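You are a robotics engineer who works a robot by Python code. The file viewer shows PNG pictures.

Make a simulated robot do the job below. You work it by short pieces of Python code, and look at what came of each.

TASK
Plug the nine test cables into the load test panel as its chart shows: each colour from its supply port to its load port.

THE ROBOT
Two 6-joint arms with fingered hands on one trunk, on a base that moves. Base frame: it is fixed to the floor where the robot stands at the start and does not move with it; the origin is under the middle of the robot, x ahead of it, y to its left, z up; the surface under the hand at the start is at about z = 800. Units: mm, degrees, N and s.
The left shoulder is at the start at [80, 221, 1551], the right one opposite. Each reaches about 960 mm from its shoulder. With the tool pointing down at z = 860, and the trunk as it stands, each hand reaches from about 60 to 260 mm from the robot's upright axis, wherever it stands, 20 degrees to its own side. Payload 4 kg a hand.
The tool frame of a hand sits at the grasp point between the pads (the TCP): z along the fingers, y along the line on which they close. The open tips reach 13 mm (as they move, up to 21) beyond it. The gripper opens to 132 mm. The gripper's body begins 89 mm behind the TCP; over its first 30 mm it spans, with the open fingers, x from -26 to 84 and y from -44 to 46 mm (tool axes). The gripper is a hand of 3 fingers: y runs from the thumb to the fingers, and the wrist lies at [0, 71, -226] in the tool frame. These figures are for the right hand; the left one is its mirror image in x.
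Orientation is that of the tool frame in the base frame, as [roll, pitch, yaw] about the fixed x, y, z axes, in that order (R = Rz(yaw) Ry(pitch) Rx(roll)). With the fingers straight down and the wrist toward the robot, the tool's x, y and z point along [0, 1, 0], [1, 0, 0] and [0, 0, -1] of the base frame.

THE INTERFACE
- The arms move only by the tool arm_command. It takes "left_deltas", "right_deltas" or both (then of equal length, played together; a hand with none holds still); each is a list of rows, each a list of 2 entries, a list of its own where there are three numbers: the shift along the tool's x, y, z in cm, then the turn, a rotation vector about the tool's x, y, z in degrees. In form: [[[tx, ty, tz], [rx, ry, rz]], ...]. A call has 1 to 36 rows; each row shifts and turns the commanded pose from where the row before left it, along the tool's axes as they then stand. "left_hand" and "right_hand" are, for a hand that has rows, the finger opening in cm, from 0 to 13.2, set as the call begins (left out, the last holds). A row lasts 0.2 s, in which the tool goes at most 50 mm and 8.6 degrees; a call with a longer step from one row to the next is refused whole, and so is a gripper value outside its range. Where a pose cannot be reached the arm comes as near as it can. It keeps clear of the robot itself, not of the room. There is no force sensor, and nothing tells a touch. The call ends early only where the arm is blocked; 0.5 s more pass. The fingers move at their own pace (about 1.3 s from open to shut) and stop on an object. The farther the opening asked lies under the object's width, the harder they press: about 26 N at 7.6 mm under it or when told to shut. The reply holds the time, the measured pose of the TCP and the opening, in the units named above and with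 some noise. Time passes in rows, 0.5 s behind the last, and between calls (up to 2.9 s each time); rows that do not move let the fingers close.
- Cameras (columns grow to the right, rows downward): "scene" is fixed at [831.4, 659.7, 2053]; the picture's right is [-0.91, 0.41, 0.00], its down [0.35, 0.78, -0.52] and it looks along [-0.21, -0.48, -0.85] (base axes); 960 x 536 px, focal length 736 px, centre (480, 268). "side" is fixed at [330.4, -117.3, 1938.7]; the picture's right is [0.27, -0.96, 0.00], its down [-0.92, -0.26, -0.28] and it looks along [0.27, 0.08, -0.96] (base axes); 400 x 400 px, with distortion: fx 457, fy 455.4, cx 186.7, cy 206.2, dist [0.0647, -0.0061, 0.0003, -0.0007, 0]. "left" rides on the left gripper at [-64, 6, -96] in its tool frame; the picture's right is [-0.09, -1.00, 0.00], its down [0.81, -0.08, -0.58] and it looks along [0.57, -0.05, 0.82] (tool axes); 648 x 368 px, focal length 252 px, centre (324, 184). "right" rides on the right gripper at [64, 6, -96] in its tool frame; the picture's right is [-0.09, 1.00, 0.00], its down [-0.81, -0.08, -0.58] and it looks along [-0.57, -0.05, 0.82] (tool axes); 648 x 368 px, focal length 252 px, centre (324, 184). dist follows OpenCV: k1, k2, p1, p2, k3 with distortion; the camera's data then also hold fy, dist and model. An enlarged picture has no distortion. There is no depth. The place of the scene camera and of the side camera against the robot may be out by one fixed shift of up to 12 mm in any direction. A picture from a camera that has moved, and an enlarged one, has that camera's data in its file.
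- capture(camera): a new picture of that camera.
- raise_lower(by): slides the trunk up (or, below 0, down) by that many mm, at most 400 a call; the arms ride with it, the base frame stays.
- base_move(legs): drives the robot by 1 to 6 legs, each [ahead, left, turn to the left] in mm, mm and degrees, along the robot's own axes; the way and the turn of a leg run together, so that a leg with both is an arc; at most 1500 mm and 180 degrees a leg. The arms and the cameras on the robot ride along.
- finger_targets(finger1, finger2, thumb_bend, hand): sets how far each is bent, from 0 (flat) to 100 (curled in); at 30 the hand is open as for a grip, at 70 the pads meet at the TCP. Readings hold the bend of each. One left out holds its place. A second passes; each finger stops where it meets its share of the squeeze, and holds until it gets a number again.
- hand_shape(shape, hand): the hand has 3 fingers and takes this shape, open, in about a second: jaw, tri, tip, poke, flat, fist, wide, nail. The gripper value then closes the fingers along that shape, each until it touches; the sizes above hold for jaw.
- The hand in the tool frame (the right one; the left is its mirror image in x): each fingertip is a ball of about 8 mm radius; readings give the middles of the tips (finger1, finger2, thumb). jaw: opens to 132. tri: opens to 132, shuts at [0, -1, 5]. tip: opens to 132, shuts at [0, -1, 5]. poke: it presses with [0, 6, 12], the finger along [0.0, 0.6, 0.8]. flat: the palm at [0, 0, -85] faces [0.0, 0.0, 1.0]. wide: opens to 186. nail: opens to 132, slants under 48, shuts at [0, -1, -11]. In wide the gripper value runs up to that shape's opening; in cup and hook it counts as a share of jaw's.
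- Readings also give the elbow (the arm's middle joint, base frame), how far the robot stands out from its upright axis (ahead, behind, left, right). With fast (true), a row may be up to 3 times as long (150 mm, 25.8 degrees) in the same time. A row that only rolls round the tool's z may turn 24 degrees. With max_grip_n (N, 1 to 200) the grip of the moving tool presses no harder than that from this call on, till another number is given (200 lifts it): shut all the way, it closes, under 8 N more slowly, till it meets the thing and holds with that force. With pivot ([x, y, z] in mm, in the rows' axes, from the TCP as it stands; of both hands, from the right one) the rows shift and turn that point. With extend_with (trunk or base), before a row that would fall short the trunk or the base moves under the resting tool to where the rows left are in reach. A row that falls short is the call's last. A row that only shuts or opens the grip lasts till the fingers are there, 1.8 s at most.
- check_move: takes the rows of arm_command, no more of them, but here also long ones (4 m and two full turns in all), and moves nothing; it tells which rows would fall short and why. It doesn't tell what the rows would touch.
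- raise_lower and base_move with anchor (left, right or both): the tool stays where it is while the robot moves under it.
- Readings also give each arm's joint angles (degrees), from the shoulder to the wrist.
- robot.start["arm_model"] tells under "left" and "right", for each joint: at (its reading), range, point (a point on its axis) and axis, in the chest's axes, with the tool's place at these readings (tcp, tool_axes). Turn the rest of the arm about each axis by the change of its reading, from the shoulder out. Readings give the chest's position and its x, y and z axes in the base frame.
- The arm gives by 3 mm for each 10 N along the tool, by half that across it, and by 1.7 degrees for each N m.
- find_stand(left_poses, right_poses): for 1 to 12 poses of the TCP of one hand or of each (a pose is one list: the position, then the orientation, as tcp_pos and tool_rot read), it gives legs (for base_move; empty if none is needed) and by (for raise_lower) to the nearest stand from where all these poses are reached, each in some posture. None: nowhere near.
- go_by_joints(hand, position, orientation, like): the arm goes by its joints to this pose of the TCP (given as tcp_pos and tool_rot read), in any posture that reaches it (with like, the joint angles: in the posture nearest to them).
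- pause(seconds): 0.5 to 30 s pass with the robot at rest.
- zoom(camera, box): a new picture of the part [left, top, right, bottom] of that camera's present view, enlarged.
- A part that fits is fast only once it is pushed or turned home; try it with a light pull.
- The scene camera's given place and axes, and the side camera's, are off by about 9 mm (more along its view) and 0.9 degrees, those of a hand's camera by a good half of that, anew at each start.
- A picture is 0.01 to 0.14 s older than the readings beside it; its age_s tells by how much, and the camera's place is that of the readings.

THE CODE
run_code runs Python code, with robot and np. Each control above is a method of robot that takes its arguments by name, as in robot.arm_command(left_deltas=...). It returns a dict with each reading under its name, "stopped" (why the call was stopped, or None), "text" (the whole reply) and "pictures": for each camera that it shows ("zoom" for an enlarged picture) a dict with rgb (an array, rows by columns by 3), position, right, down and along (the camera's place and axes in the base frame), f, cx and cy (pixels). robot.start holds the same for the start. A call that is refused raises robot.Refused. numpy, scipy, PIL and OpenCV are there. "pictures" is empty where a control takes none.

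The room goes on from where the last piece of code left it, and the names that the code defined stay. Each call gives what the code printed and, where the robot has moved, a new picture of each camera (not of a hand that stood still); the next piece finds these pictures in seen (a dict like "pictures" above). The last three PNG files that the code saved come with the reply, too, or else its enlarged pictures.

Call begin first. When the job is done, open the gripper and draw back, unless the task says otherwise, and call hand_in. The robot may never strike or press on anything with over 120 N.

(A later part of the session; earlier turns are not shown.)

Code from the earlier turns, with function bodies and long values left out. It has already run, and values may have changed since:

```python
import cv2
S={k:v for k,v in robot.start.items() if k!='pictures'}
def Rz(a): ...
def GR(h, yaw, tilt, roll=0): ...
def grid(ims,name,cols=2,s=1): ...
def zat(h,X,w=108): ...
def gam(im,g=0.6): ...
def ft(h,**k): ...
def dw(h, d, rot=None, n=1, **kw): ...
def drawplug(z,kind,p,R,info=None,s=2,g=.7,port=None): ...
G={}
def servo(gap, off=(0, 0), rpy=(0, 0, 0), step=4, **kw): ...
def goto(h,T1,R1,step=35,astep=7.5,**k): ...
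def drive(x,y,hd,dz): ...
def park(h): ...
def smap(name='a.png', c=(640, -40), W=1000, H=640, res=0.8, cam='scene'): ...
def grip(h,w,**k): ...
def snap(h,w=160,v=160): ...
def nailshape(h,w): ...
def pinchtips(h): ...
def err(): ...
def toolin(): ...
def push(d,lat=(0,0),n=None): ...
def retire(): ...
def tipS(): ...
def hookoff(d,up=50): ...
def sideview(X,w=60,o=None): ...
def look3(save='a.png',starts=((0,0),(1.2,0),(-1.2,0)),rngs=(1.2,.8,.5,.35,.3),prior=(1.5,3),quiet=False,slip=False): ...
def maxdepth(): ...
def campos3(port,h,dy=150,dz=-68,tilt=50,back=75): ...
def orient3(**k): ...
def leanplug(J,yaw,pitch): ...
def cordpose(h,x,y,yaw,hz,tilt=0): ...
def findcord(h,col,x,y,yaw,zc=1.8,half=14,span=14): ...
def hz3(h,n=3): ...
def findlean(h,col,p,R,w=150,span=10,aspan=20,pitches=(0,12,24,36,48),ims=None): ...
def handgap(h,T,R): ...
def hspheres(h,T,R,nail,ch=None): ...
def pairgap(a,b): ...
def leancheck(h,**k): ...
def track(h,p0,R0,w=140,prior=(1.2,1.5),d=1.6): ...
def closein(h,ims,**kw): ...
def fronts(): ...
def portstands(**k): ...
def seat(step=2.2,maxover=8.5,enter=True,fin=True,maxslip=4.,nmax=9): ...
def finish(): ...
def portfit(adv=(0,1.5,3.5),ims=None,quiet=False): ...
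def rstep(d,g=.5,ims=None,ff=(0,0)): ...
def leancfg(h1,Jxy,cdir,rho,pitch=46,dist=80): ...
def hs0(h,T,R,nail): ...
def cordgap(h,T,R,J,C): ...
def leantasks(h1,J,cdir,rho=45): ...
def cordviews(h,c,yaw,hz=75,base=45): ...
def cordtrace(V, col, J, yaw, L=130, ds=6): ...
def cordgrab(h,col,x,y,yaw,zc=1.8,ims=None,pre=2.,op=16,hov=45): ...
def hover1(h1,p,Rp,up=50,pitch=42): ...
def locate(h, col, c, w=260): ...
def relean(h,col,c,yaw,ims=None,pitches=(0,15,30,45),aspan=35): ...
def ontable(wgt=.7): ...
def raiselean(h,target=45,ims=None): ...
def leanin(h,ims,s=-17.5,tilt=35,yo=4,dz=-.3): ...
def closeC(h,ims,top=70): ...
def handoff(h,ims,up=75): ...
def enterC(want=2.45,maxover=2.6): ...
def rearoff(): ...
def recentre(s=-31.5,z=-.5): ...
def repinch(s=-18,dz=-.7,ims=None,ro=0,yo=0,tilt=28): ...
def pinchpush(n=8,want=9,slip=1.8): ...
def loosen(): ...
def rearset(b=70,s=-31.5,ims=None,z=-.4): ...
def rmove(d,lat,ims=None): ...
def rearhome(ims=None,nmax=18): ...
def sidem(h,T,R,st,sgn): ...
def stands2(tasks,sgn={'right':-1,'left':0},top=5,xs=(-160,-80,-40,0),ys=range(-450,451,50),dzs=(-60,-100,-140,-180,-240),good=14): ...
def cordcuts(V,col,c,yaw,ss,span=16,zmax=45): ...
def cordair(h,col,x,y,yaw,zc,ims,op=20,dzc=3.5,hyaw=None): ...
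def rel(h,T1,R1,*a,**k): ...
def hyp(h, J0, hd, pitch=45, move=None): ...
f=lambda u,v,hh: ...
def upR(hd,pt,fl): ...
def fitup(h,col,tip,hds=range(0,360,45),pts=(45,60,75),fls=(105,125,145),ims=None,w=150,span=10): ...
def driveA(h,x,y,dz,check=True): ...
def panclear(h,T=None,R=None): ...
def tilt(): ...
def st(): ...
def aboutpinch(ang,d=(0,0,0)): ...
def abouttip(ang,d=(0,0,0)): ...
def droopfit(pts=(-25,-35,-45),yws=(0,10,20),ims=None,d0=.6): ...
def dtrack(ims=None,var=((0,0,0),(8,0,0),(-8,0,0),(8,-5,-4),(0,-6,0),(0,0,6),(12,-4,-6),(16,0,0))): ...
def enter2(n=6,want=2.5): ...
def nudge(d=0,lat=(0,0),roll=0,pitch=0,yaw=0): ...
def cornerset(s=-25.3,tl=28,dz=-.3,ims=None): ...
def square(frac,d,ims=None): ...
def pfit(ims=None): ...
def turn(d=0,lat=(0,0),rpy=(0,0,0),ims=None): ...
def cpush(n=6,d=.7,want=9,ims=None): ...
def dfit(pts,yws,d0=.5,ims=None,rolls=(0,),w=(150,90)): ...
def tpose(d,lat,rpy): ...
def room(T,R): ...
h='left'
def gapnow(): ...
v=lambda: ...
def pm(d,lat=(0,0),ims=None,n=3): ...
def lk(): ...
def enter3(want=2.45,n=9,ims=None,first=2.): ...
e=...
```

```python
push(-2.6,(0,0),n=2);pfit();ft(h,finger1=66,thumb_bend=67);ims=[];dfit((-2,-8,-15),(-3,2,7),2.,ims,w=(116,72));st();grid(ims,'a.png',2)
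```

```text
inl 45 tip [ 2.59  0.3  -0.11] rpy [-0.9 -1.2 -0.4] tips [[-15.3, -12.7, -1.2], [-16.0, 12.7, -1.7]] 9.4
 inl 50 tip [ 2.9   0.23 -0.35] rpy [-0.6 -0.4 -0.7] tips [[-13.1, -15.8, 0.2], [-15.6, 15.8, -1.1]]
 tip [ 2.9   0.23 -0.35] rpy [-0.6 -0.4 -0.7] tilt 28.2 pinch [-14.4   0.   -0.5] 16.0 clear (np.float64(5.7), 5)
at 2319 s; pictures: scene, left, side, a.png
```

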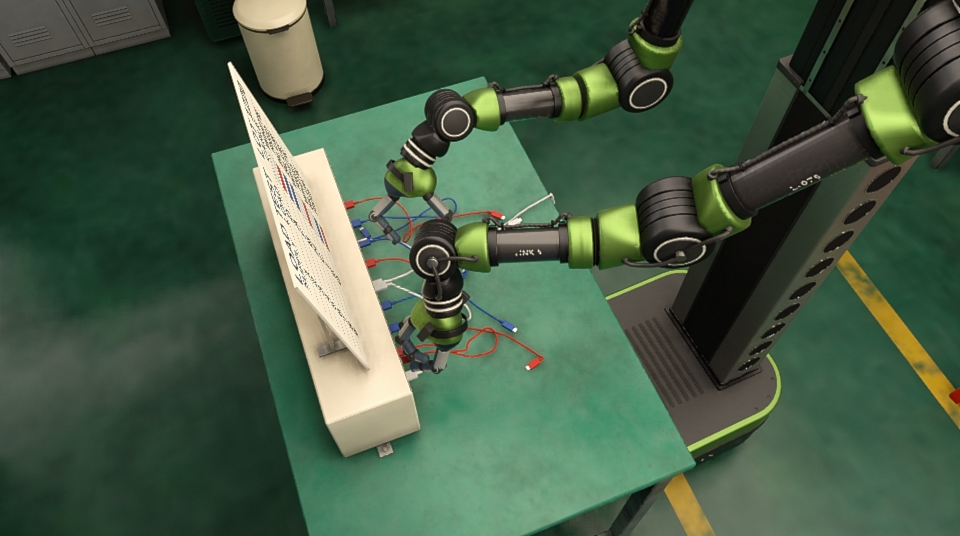

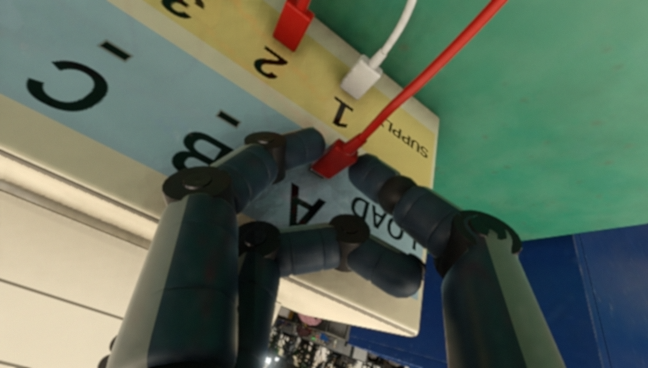

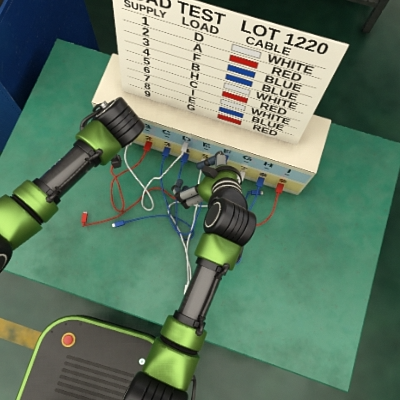

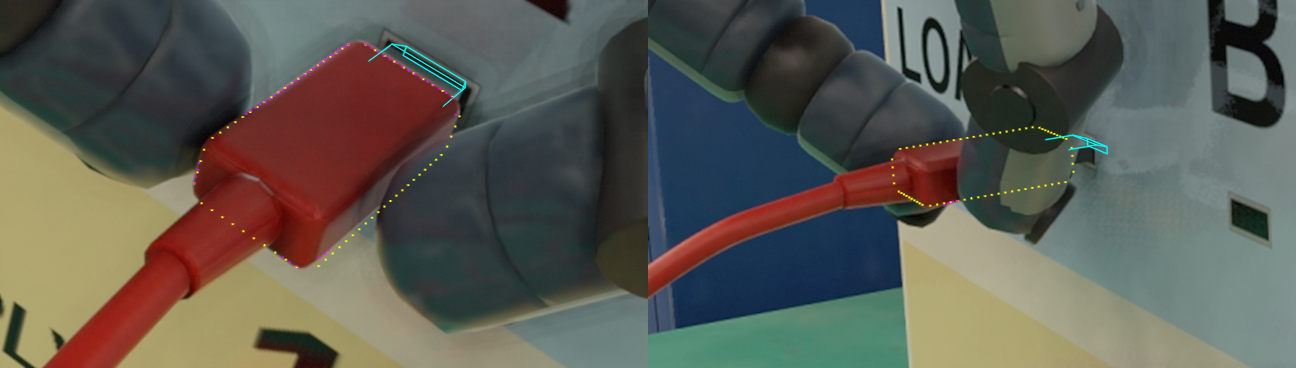

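```python
ft(h,finger1=65,thumb_bend=65);portfit(adv=(0,));t=tipS().mean(0);push(-4,(-t[1],0),n=2);portfit(adv=(0,));ims=[];rearset(ims=ims);grid(ims,'a.png',2)
```

```text
inl 68 tip [ 2.95  0.16 -0.35] rpy [-0.8 -0.5 -0.9] tips [[-13.4, -17.7, 1.4], [-17.4, 17.5, -0.7]]
 inl 65 tip [ 2.85  0.22 -0.3 ] rpy [-1.1 -0.5 -0.6] tips [[-17.0, -17.7, 1.3], [-20.9, 17.5, -0.7]]
 inl 106 tip [ 2.62 -0.02  0.12] rpy [-1.2 -1.5 -1.3] tips [[-30.6, -13.2, -1.1], [-33.3, 13.3, -0.2]]
 inl 111 tip [ 2.61 -0.09  0.14] rpy [-1.4 -1.4 -2.5] tips [[-31.2, -11.1, -0.9], [-32.2, 9.4, -0.3]]
[70.0, 100.0, 70.0] [[-11.9, 8.3, 4.6], [11.8, -21.1, -44.1], [-0.4, -8.8, 4.6]] 5.6 fingers
at 2326 s; pictures: scene, left, side, a.png
```

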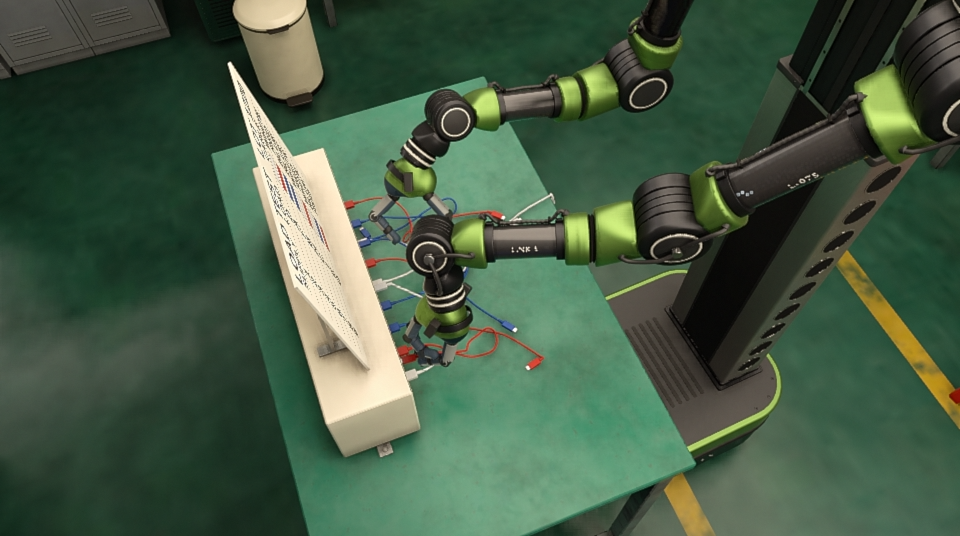

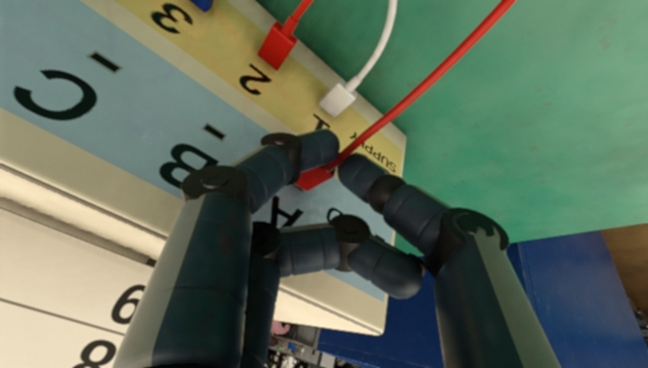

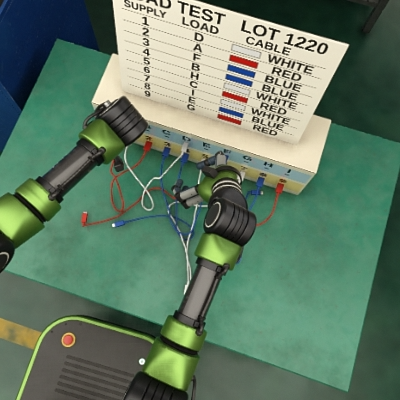

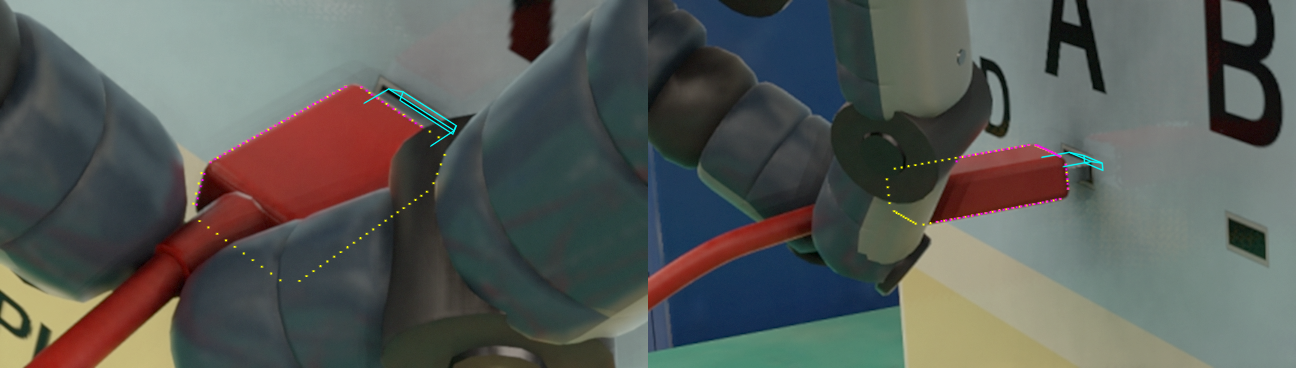

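```python
ims=[];ok=rearhome(ims);print(ok)
if ok: ims+=rearoff()
grid(ims,'a.png',2)
```

```text
d 1.3 lat [-1. -0.] depth 2.58 rpy [-1.6 -2.2 -0.4] tips [-30.9  -0.1  -0.9] inl 109 over 1.0 gap 5.5
d 1.3 lat [-0.   0.5] depth 2.59 rpy [-3.1  0.3 -0.7] tips [-29.2  -0.6  -0.3] inl 105 over -0.1 gap 6.0
d 1.3 lat [-0.  0.] depth 2.54 rpy [-3.   1.4  1.4] tips [-29.   -0.8  -0.3] inl 99 over 1.1 gap 6.5
d 1.3 lat [0.6 0. ] depth 2.74 rpy [-0.3  0.2 -1.8] tips [-29.1  -0.9   0.1] inl 100 over 1.9 gap 5.2
d 0.9 lat [-0.5  0.2] depth 2.75 rpy [ 0.  -0.3 -1.4] tips [-28.9  -0.8  -0. ] inl 98 over 2.6 gap 5.2
d 0.9 lat [-0.4  0.2] depth 2.93 rpy [-1.6 -6.4 -2.4] tips [-28.2  -0.4  -0.1] inl 97 over 3.0 gap 5.9
d 0.3 lat [-0.4  1.1] depth 3.05 rpy [ 1.  -1.6  4.7] tips [-27.8   0.9  -0.5] inl 94 over 3.9 gap 5.6
d 0.3 lat [0.8 0.3] depth 3.24 rpy [-1.8  3.3 -1.1] tips [-27.9   2.   -1.3] inl 98 over 1.0 gap 5.9
d 0.9 lat [-0.3 -0.8] depth 4.78 rpy [ 1.4 -1.9  6.9] tips [-29.   4.  -1.] inl 81 over 3.6 gap 5.1
d 0.3 lat [1.2 0.4] depth 5.14 rpy [-1.3 -0.8  0.7] tips [-27.6   1.7  -0.7] inl 91 over 0.6 gap 5.7
d 0.9 lat [0.2 0.5] depth 5.54 rpy [-2.5  0.7  6.4] tips [-26.9   2.7  -0.4] inl 91 over 2.2 gap 5.2
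d 0.3 lat [ 1.5 -0.2]  reg left BC2'C' [ 0.73 -0.52  0.17 -0.    0.05  0.01] res 5.6
 depth 5.36 rpy [-2.9  0.3  2.2] tips [-27.2   3.3  -0.4] inl 92 over 2.2 gap 4.5
d 0.9 lat [0.7 0.2]  reg right B1'B'C2' [ 0.54 -0.46  0.92 -0.04 -0.07 -0.06] res 5.4
 depth 5.98 rpy [-0.8  5.6  4.3] tips [-27.6   5.3  -2.3] inl 83 over 3.0 gap 4.8
False
at 2341 s; pictures: scene, left, side, a.png
```

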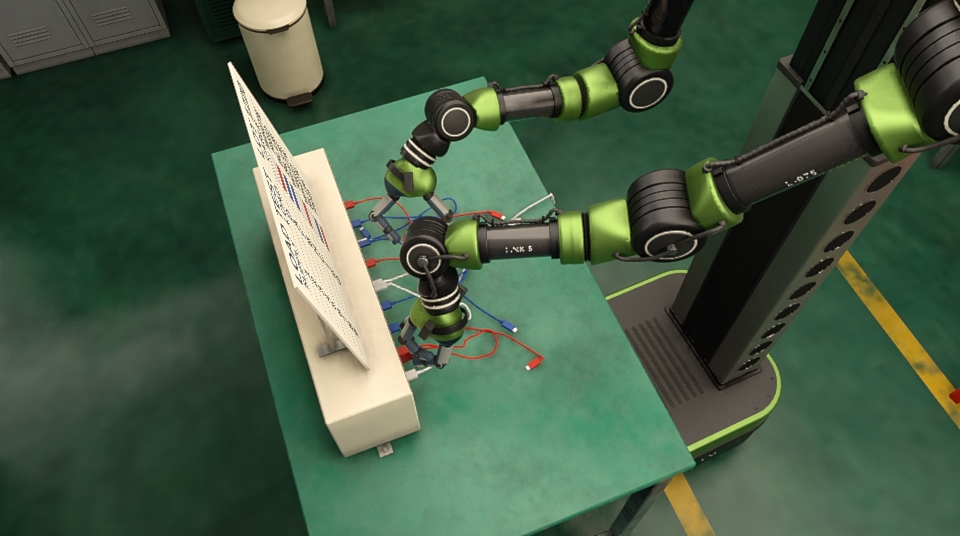

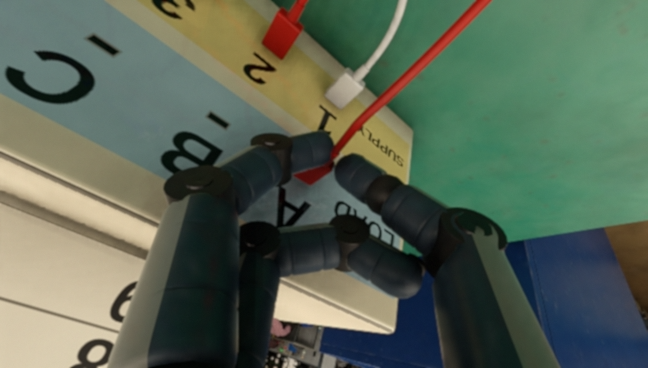

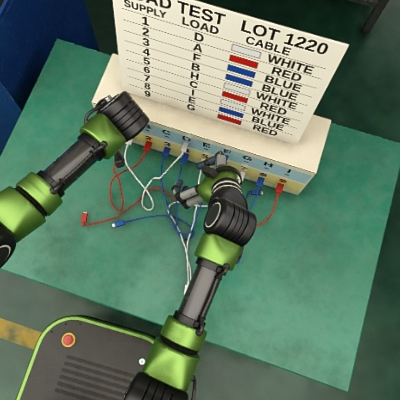

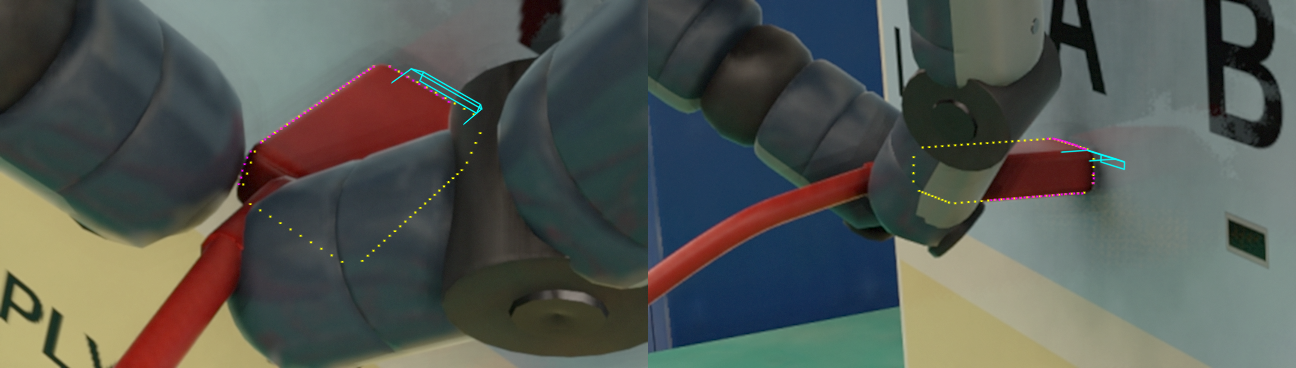

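```python
push(-3.5,(-2.,0),n=3);ft(h,finger1=66,thumb_bend=67);portfit(adv=(0,));ims=[];rearset(ims=ims);grid(ims,'a.png',2)
```

```text
reg right B1'B'C2' [ 0.4  -0.48  0.92  0.01 -0.06 -0.08] res 5.6
 inl 79 tip [ 6.19  0.31 -0.14] rpy [0.1 2.3 2.7] tips [[-23.9, -14.6, -0.6], [-29.9, 16.2, -0.9]]
  reg right B1'B'C2' [ 0.3  -0.53  0.93  0.   -0.07 -0.08] res 6.2
 inl 100 tip [ 6.17  0.3  -0.1 ] rpy [-0.2  2.   2.4] tips [[-30.1, -13.1, -0.6], [-33.1, 13.6, -0.9]]
 inl 112 tip [6.18 0.19 0.01] rpy [-0.5  1.3  1.1] tips [[-32.1, -10.5, 0.5], [-31.7, 10.5, 0.5]]
[70.0, 100.0, 70.0] [[-11.7, 7.7, 3.8], [11.8, -21.1, -44.1], [0.0, -9.7, 4.0]] 5.5 fingers
at 2348 s; pictures: scene, left, side, a.png
```

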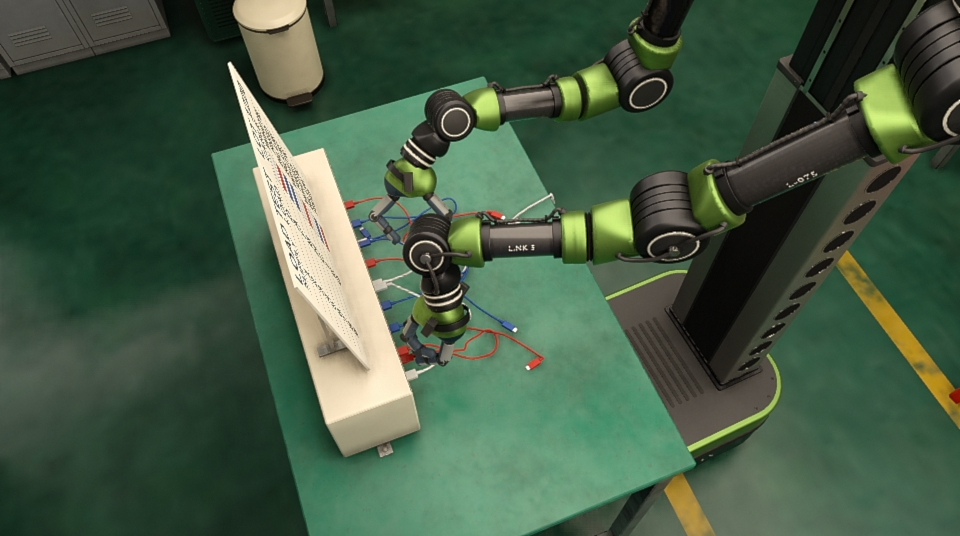

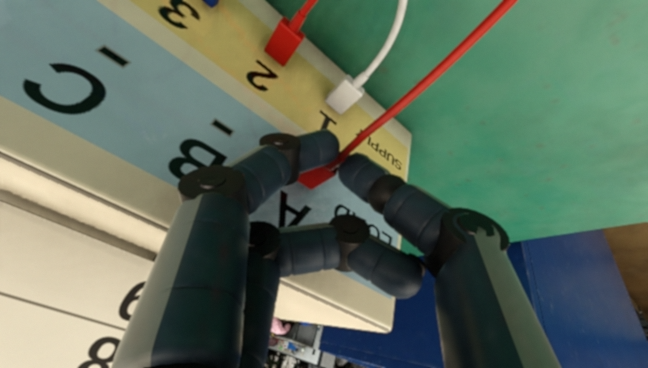

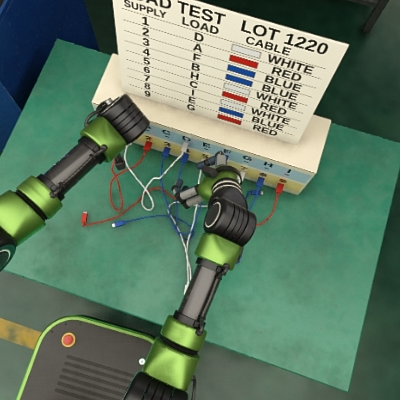

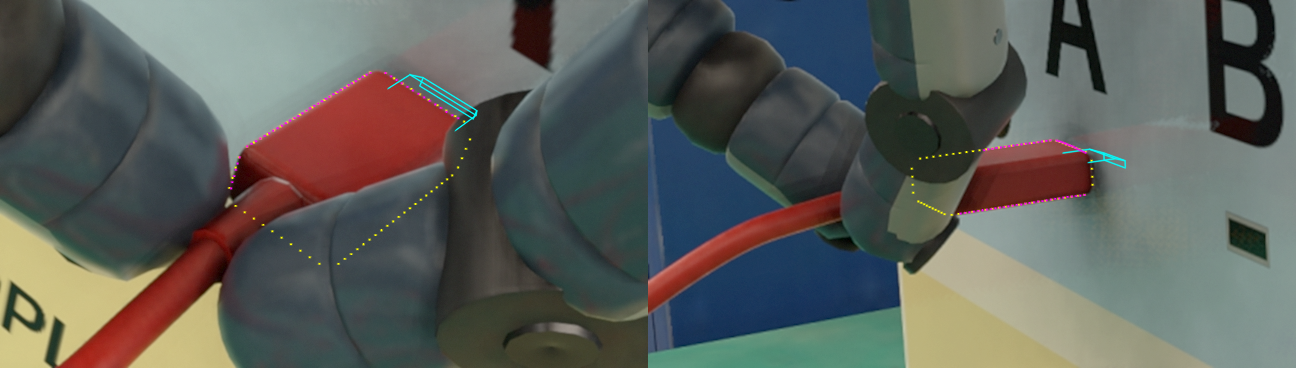

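```python
def rearhome2(ims=None,nmax=14,want=6.65):
    done=0
    for k in range(nmax):
        e,a=err();t=tipS().mean(0);loaded=t[0]>-29.7 and G['over']>1.2
        if not loaded: lat=(np.clip(a[2]*.3*(abs(a[2])>1.2)*(e[0]<4.5)-t[1]*.5*(e[0]>4.5),-1.5,1.5),np.clip(-.4-t[2],-.8,.8)*(abs(t[2]+.4)>.5));d=1.3
        else: lat=(np.clip(a[2]*.1,-.6,.6)*(abs(a[2])>2),np.clip(-a[1]*.1,-.6,.6)*(abs(a[1])>1.5)+.1);d=.8 if np.abs(a[1:]).max()<5 else .3
        e,a=rmove(d,lat);t=tipS().mean(0)
        if e[0]>want:
            done+=1
            if done>=3 or (done==2 and G['over']>4.5): break
        if np.abs(a[1:]).max()>9 or G['over']>8 or abs(t[2])>2.2 or abs(t[1])>3.5 or G['inf']['inl']<35 or t[0]>-25.8: break
    if ims is not None: ims+=[drawplug(z,'C',G['p'],G['R'],G['inf'],s=1) for z in G['zs']]
    return done>=1 and e[0]>want
ims=[];ok=rearhome2(ims);print(ok)
if ok: ims+=rearoff()
grid(ims,'a.png',2)
```

```text
d 1.3 lat [ 0.  -0.8] depth 6.04 rpy [-0.8  0.6  2.9] tips [-30.6   0.    0.5] inl 99 over 0.8 gap 5.5
d 1.3 lat [-0.  -0.8]  reg right B1'B'C2' [ 0.25 -0.6   0.93  0.   -0.08 -0.08] res 5.6
 depth 6.09 rpy [-0.8  1.3  3.5] tips [-29.9   0.2   0.3] inl 94 over 1.3 gap 5.5
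d 1.3 lat [-0.1 -0.7] depth 6.21 rpy [-2.7 -6.3 -0.9] tips [-29.2  -0.7   0.1] inl 98 over 1.3 gap 5.5
d 0.3 lat [-0.   0.7] depth 6.43 rpy [ 0.3 -2.7  0.9] tips [-29.2  -0.6   0.1] inl 93 over 1.5 gap 5.4
d 0.8 lat [0.  0.4]  reg right B1'B'C2' [ 0.31 -0.58  0.92  0.01 -0.08 -0.07] res 5.4
 depth 6.58 rpy [ 0.4 -1.3  1.2] tips [-28.9  -0.4   0.4] inl 69 over 1.8 gap 5.8
d 0.8 lat [0.  0.1]  reg right B1'B'C2' [ 0.24  0.73  0.77 -0.01 -0.08 -0.08] res 4.9
 depth 6.61 rpy [0.2 0.4 2.9] tips [-28.7  -0.4  -0.5] inl 66 over 2.9 gap 6.0
d 0.8 lat [0.3 0.1]  reg right B1'B'C2' [ 0.27  0.79  0.73 -0.01 -0.08 -0.08] res 4.7
 depth 6.66 rpy [0.6 1.1 3.1] tips [-28.3  -0.4  -0.5] inl 62 over 3.3 gap 6.2
d 0.8 lat [0.3 0.1] depth 8.71 rpy [-1.3 -3.5 -0.3] tips [-31.   -0.1  -0. ] inl 69 over 3.0 gap 5.5
d 1.3 lat [ 0. -0.] depth 6.79 rpy [-0.1 -0.6  0.9] tips [-28.1  -0.3  -0.1] inl 62 over 4.6 gap 5.5
True
 port A free fit 129 109 0.021 tip rel. port (in,left,up) [ 7.02 -0.05  0.08] rpy [0.34 0.33 0.2 ]
at 2361 s; pictures: scene, left, side, a.png
```

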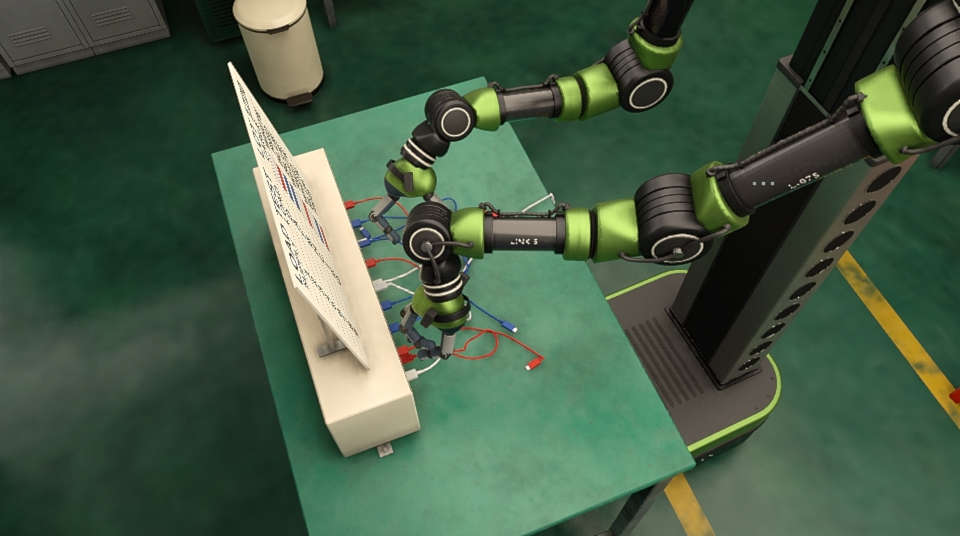

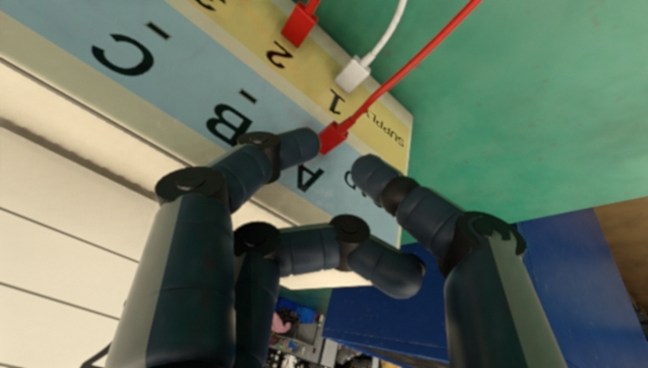

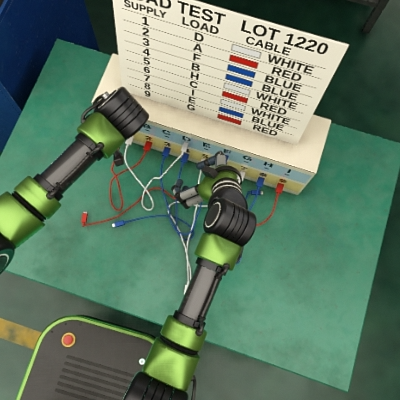

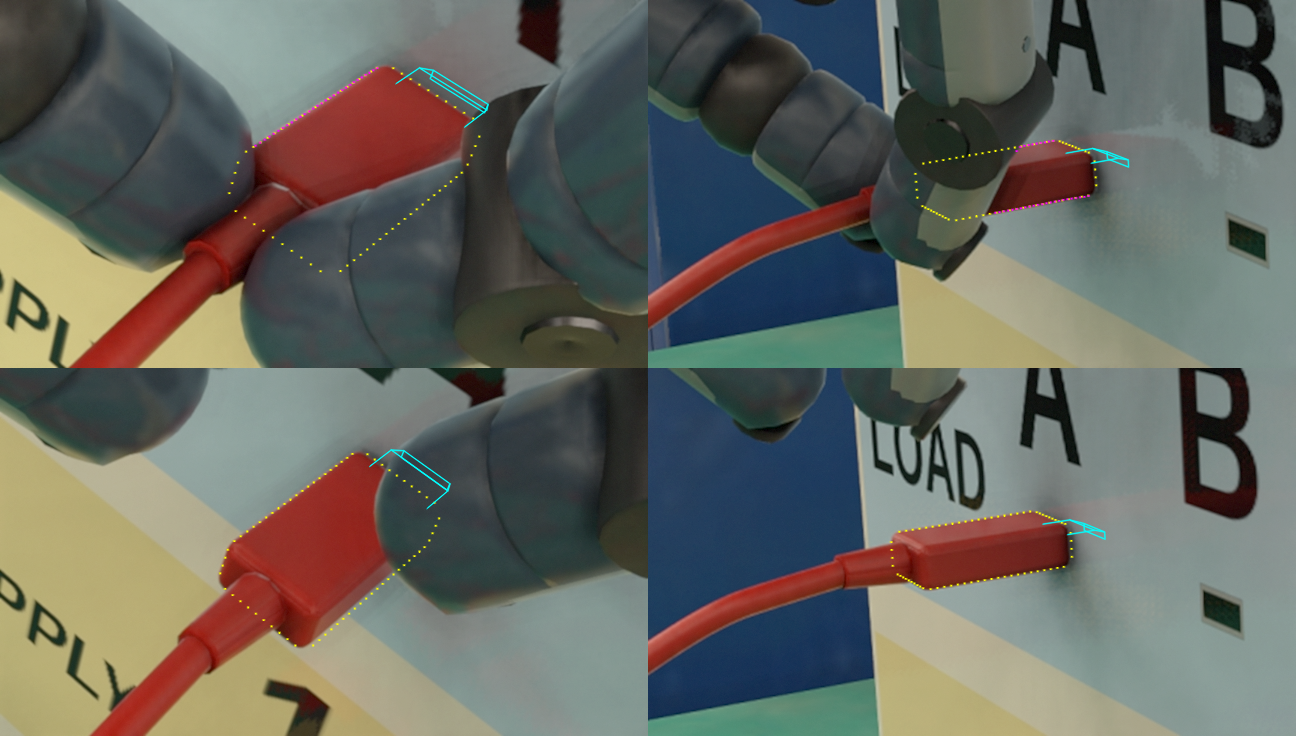

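```python
dw(h,[-40,0,30],n=3); retire(); smap('a.png',(580,40),800,480,.6)
```

```text
at 2370 s; pictures: scene, right, left, side, a.png
```

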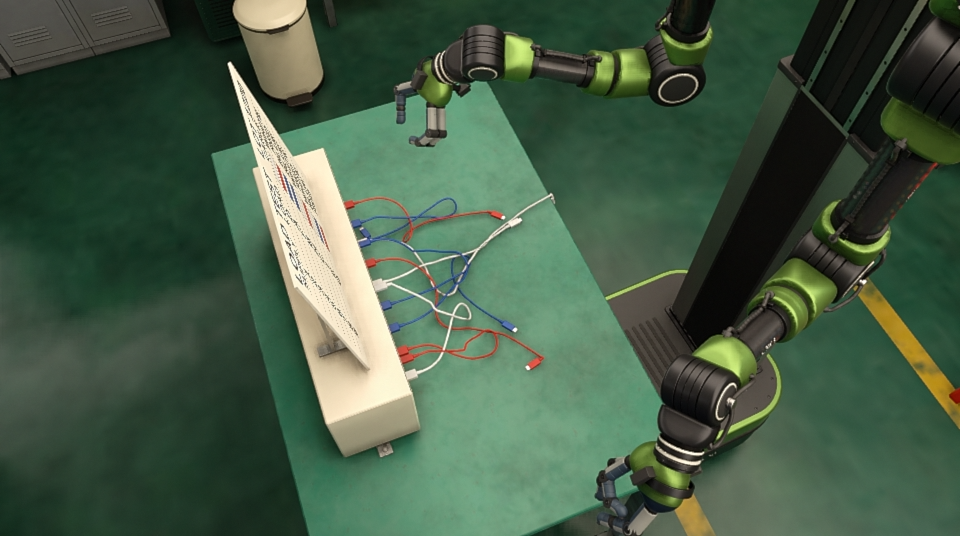

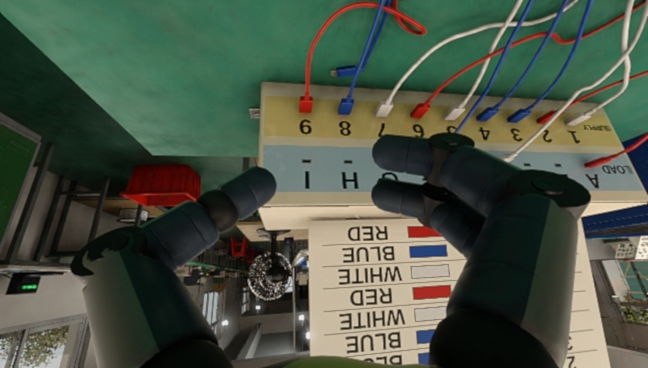

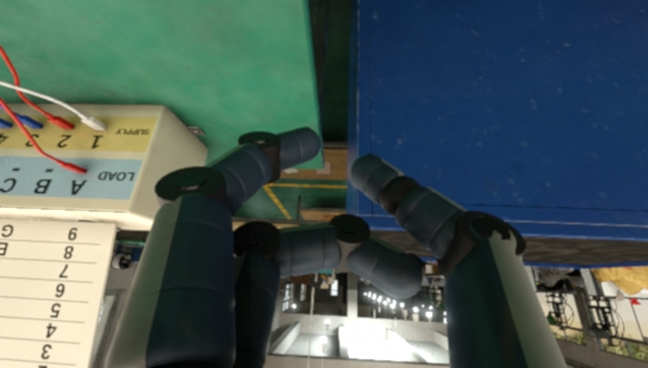

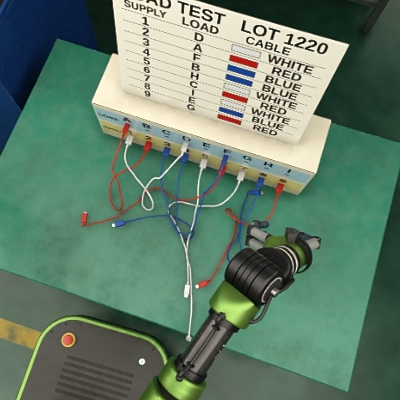

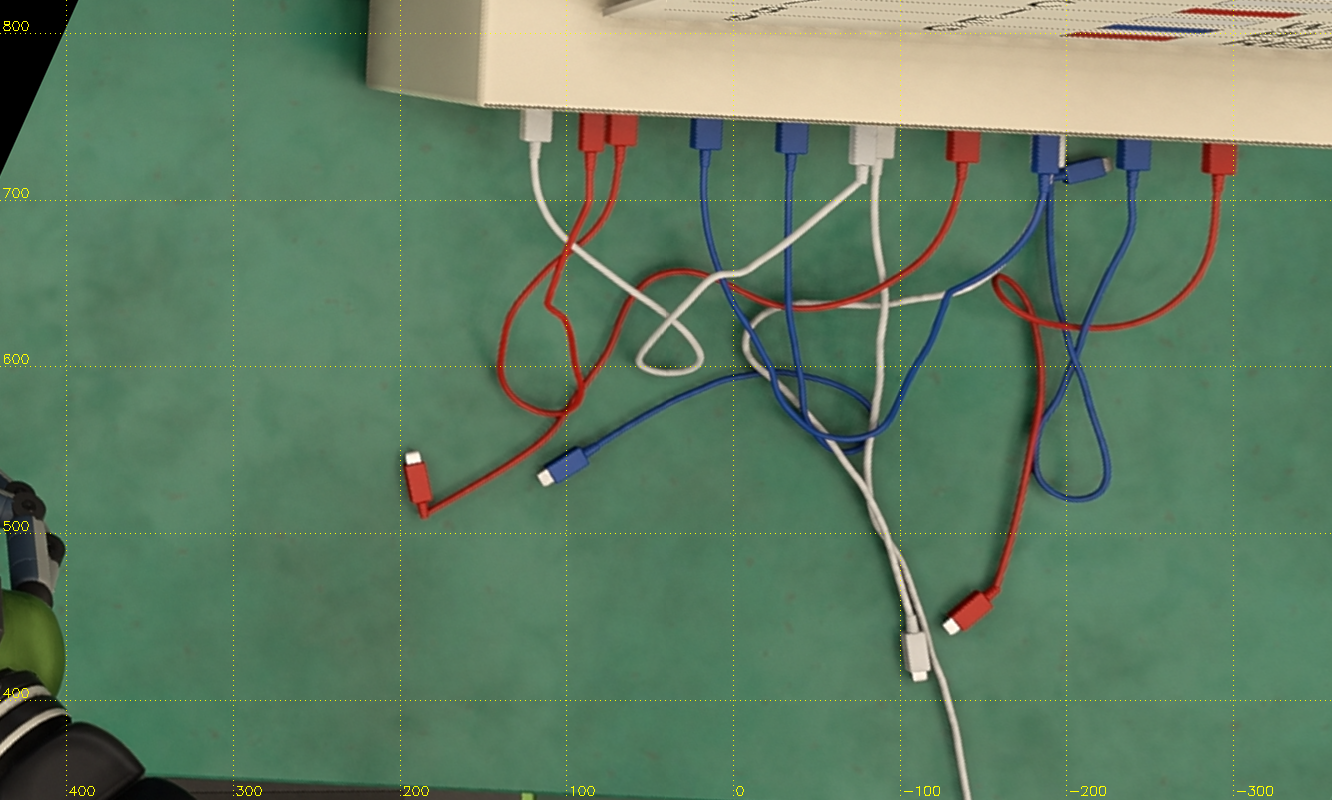

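```python
h='right';G['h']=h;grip(h,120);ims=[]
for y,yaw in((-40,0),(-70,35)):
    T=np.array([590,y,925.]);goto(h,T-Rz(yaw)@[10,0,0],GR(h,yaw,-12))
    z=zat(h,np.array([600,-55,810.]),330);im=gam(z['rgb'])[::-1,::-1];ims.append(cv2.resize(im,None,fx=1.6,fy=1.6))
grid(ims,'a.png',1);park(h)
```

```text
at 2379 s; pictures: scene, right, side, a.png
```

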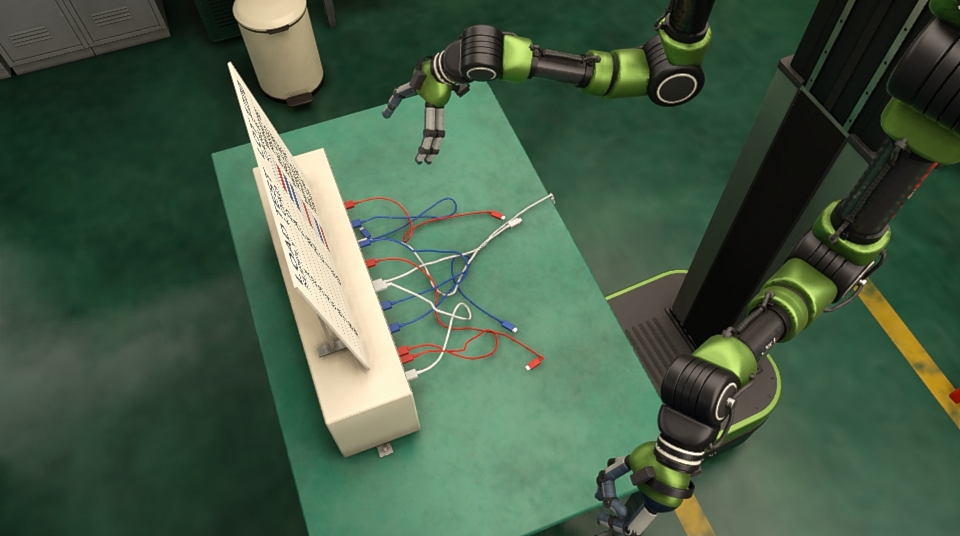

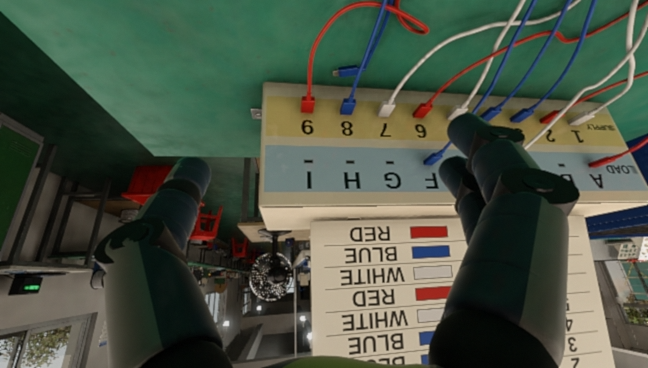

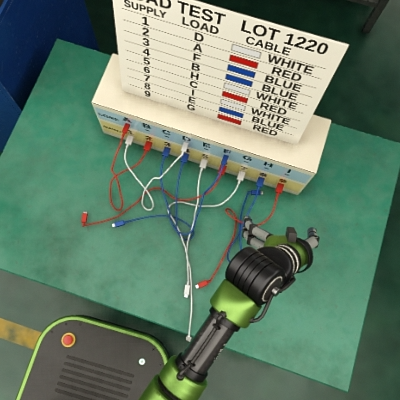

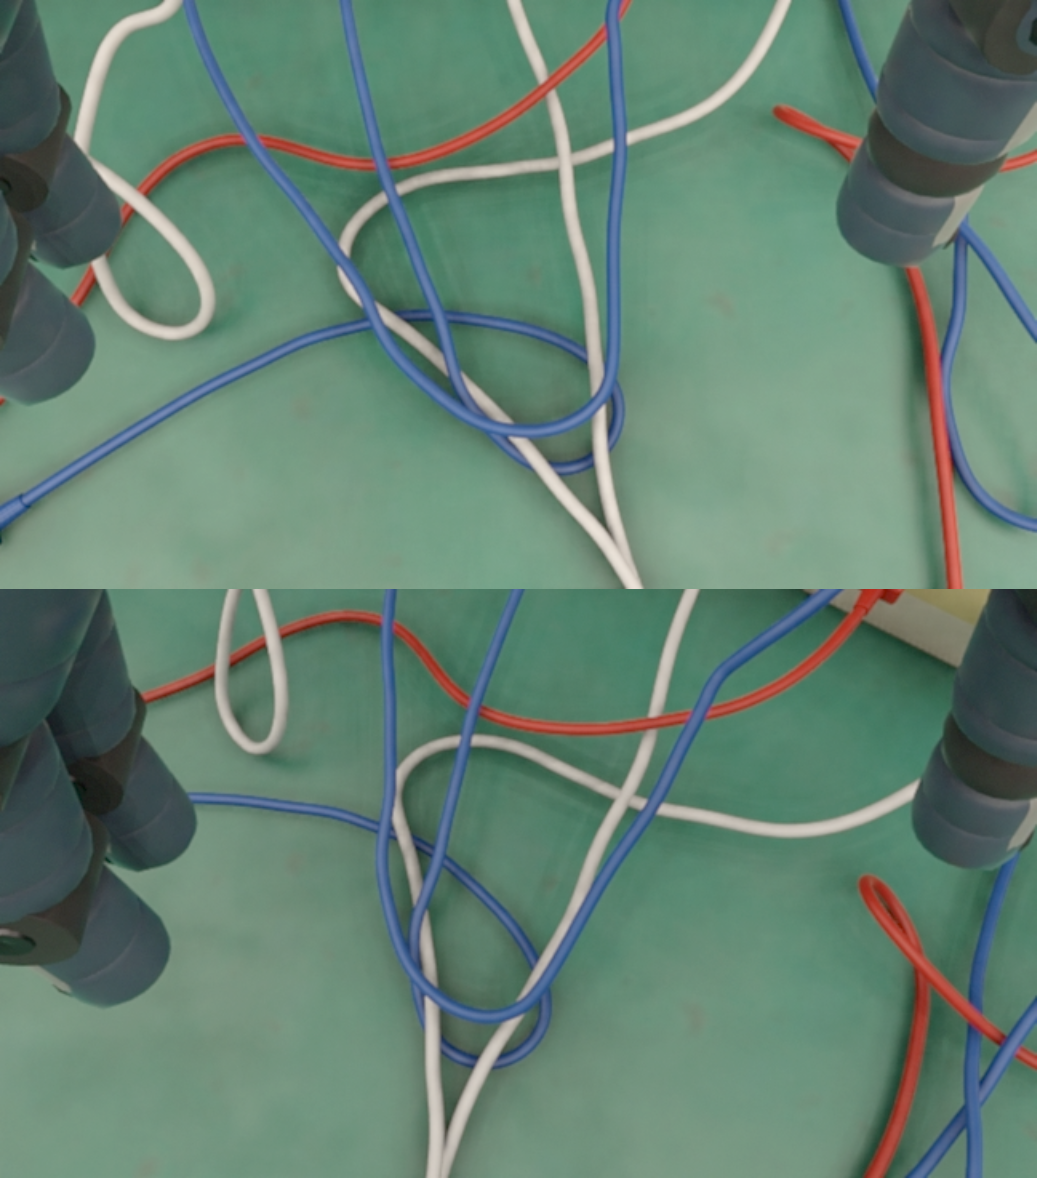

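```python
tasks=[('right',*cordpose('right',582,5,108,9)),('right',*cordpose('right',582,5,108,60)),('right',*cordpose('right',450,80,140,115))]
for J,cd,rho in (((470,135),110,42),((460,125),125,42)):
    t=tasks+leantasks('left',J,cd,rho);print(J,cd,stands2(t,{'right':1,'left':0},xs=(-160,-80,-40,0),ys=range(100,451,50),dzs=(-60,-100,-140,-180)))
```

```text
(470, 135) 110 [((0, 200, 0, -60), 15), ((-40, 200, 0, -60), 16), ((0, 250, 0, -60), 23), ((0, 250, 0, -100), 21), ((-40, 250, 0, -60), 20)]
(460, 125) 125 [((0, 200, 0, -60), 15), ((-40, 200, 0, -60), 16), ((0, 250, 0, -60), 23), ((0, 250, 0, -100), 21), ((-40, 250, 0, -60), 20)]
at 2379 s; pictures: none, as the robot has not moved
```

```python
drive(0,230,0,-80);h='right';nailshape(h,20)
V=cordviews(h,(568,35),112,hz=95,base=25)
P=cordcuts(V,'blue',(551,78),114,range(-20,-111,-10),span=12,zmax=25);grid([gam(z['rgb'])[::-1,::-1] for z in V],'a.png',2)
```

```text
stand [ -0.3 230.8   0.6 -78.5]
  s -20 [567.1  63.3   2.4]
  s -30 [571.1  54.1   6.4]
  s -40 [576.   45.4   6.4]
  s -50 [580.4  36.3   6.4]
  s -60 [584.2  27.1   7.2]
  s -70 [588.2  18.    5.2]
  s -80 [591.5   8.5   6.8]
  s -90 [593.6  -1.5   6. ]
  s -100 [592.8 -12.9  24.8]
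  s -110 [596.3 -22.2   8. ]
at 2396 s; pictures: scene, right, left, side, a.png
```

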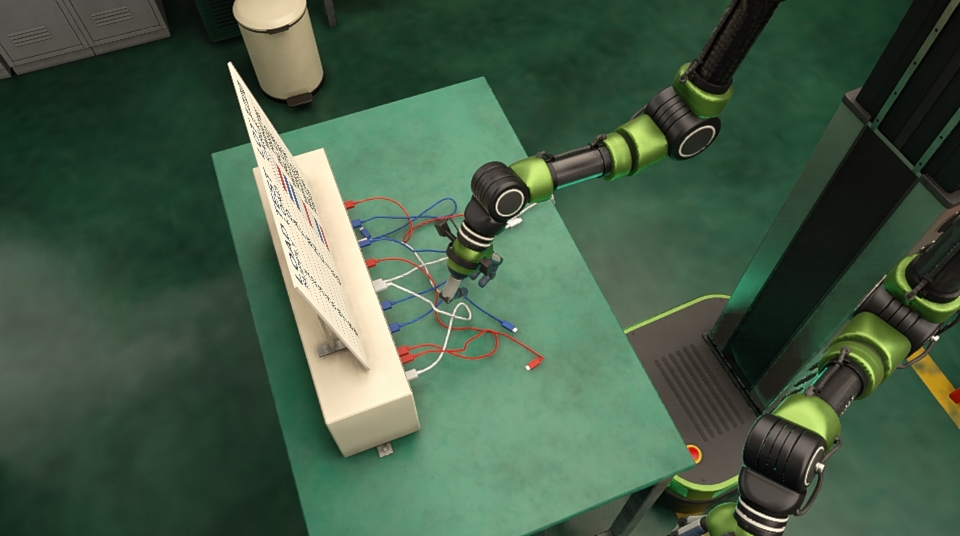

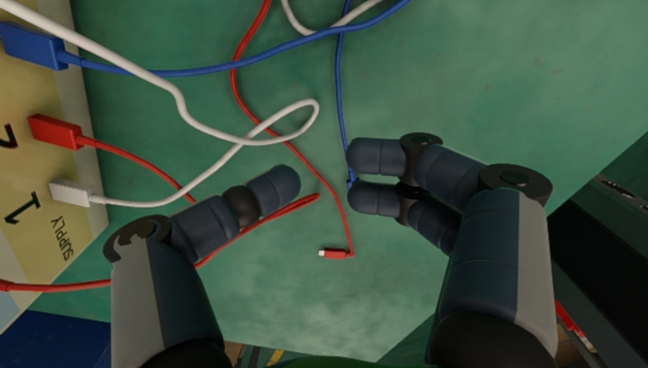

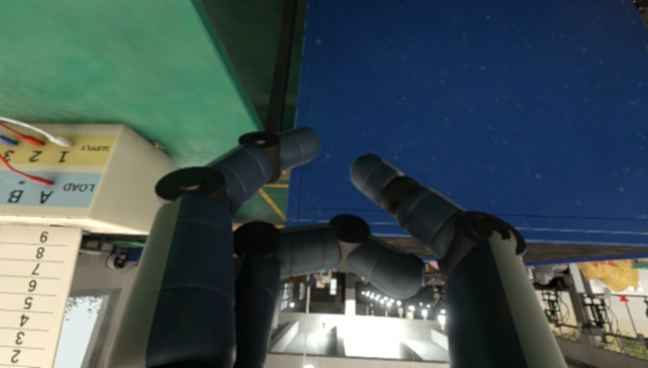

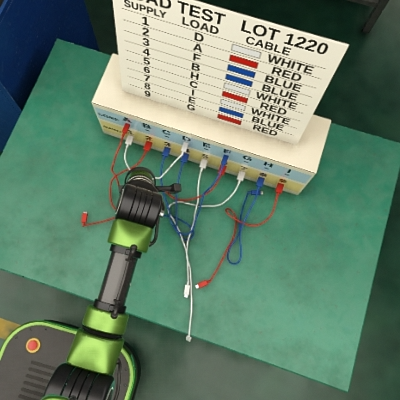

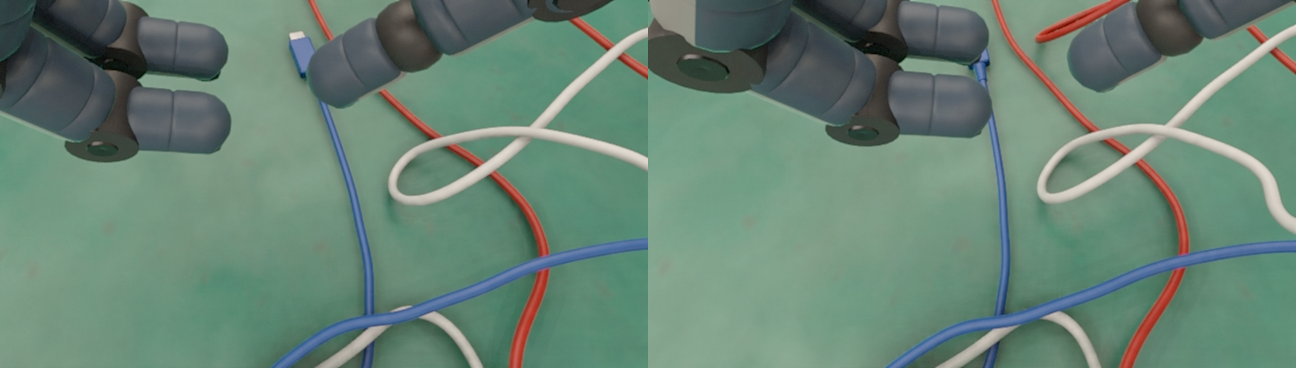

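```python
ims=[];c,yw=cordgrab('right','blue',569,58,116,1.8,ims,op=14);dw('right',[-25,0,12],n=4);ims.append(snap('right',400,200));grid(ims,'a.png',2)
```

```text
cord [569.5  58.2 802.8] yaw 118.8 n 15 dia 3.0
Traceback (most recent call last):
  File "code374", line 1, in <module>
    ims=[];c,yw=cordgrab('right','blue',569,58,116,1.8,ims,op=14);dw('right',[-25,0,12],n=4);ims.append(snap('right',400,200));grid(ims,'a.png',2)
                ~~~~~~~~^^^^^^^^^^^^^^^^^^^^^^^^^^^^^^^^^^^^^^^^^
RuntimeError: cord not found
at 2400 s; pictures: scene, right, side, a.png
```

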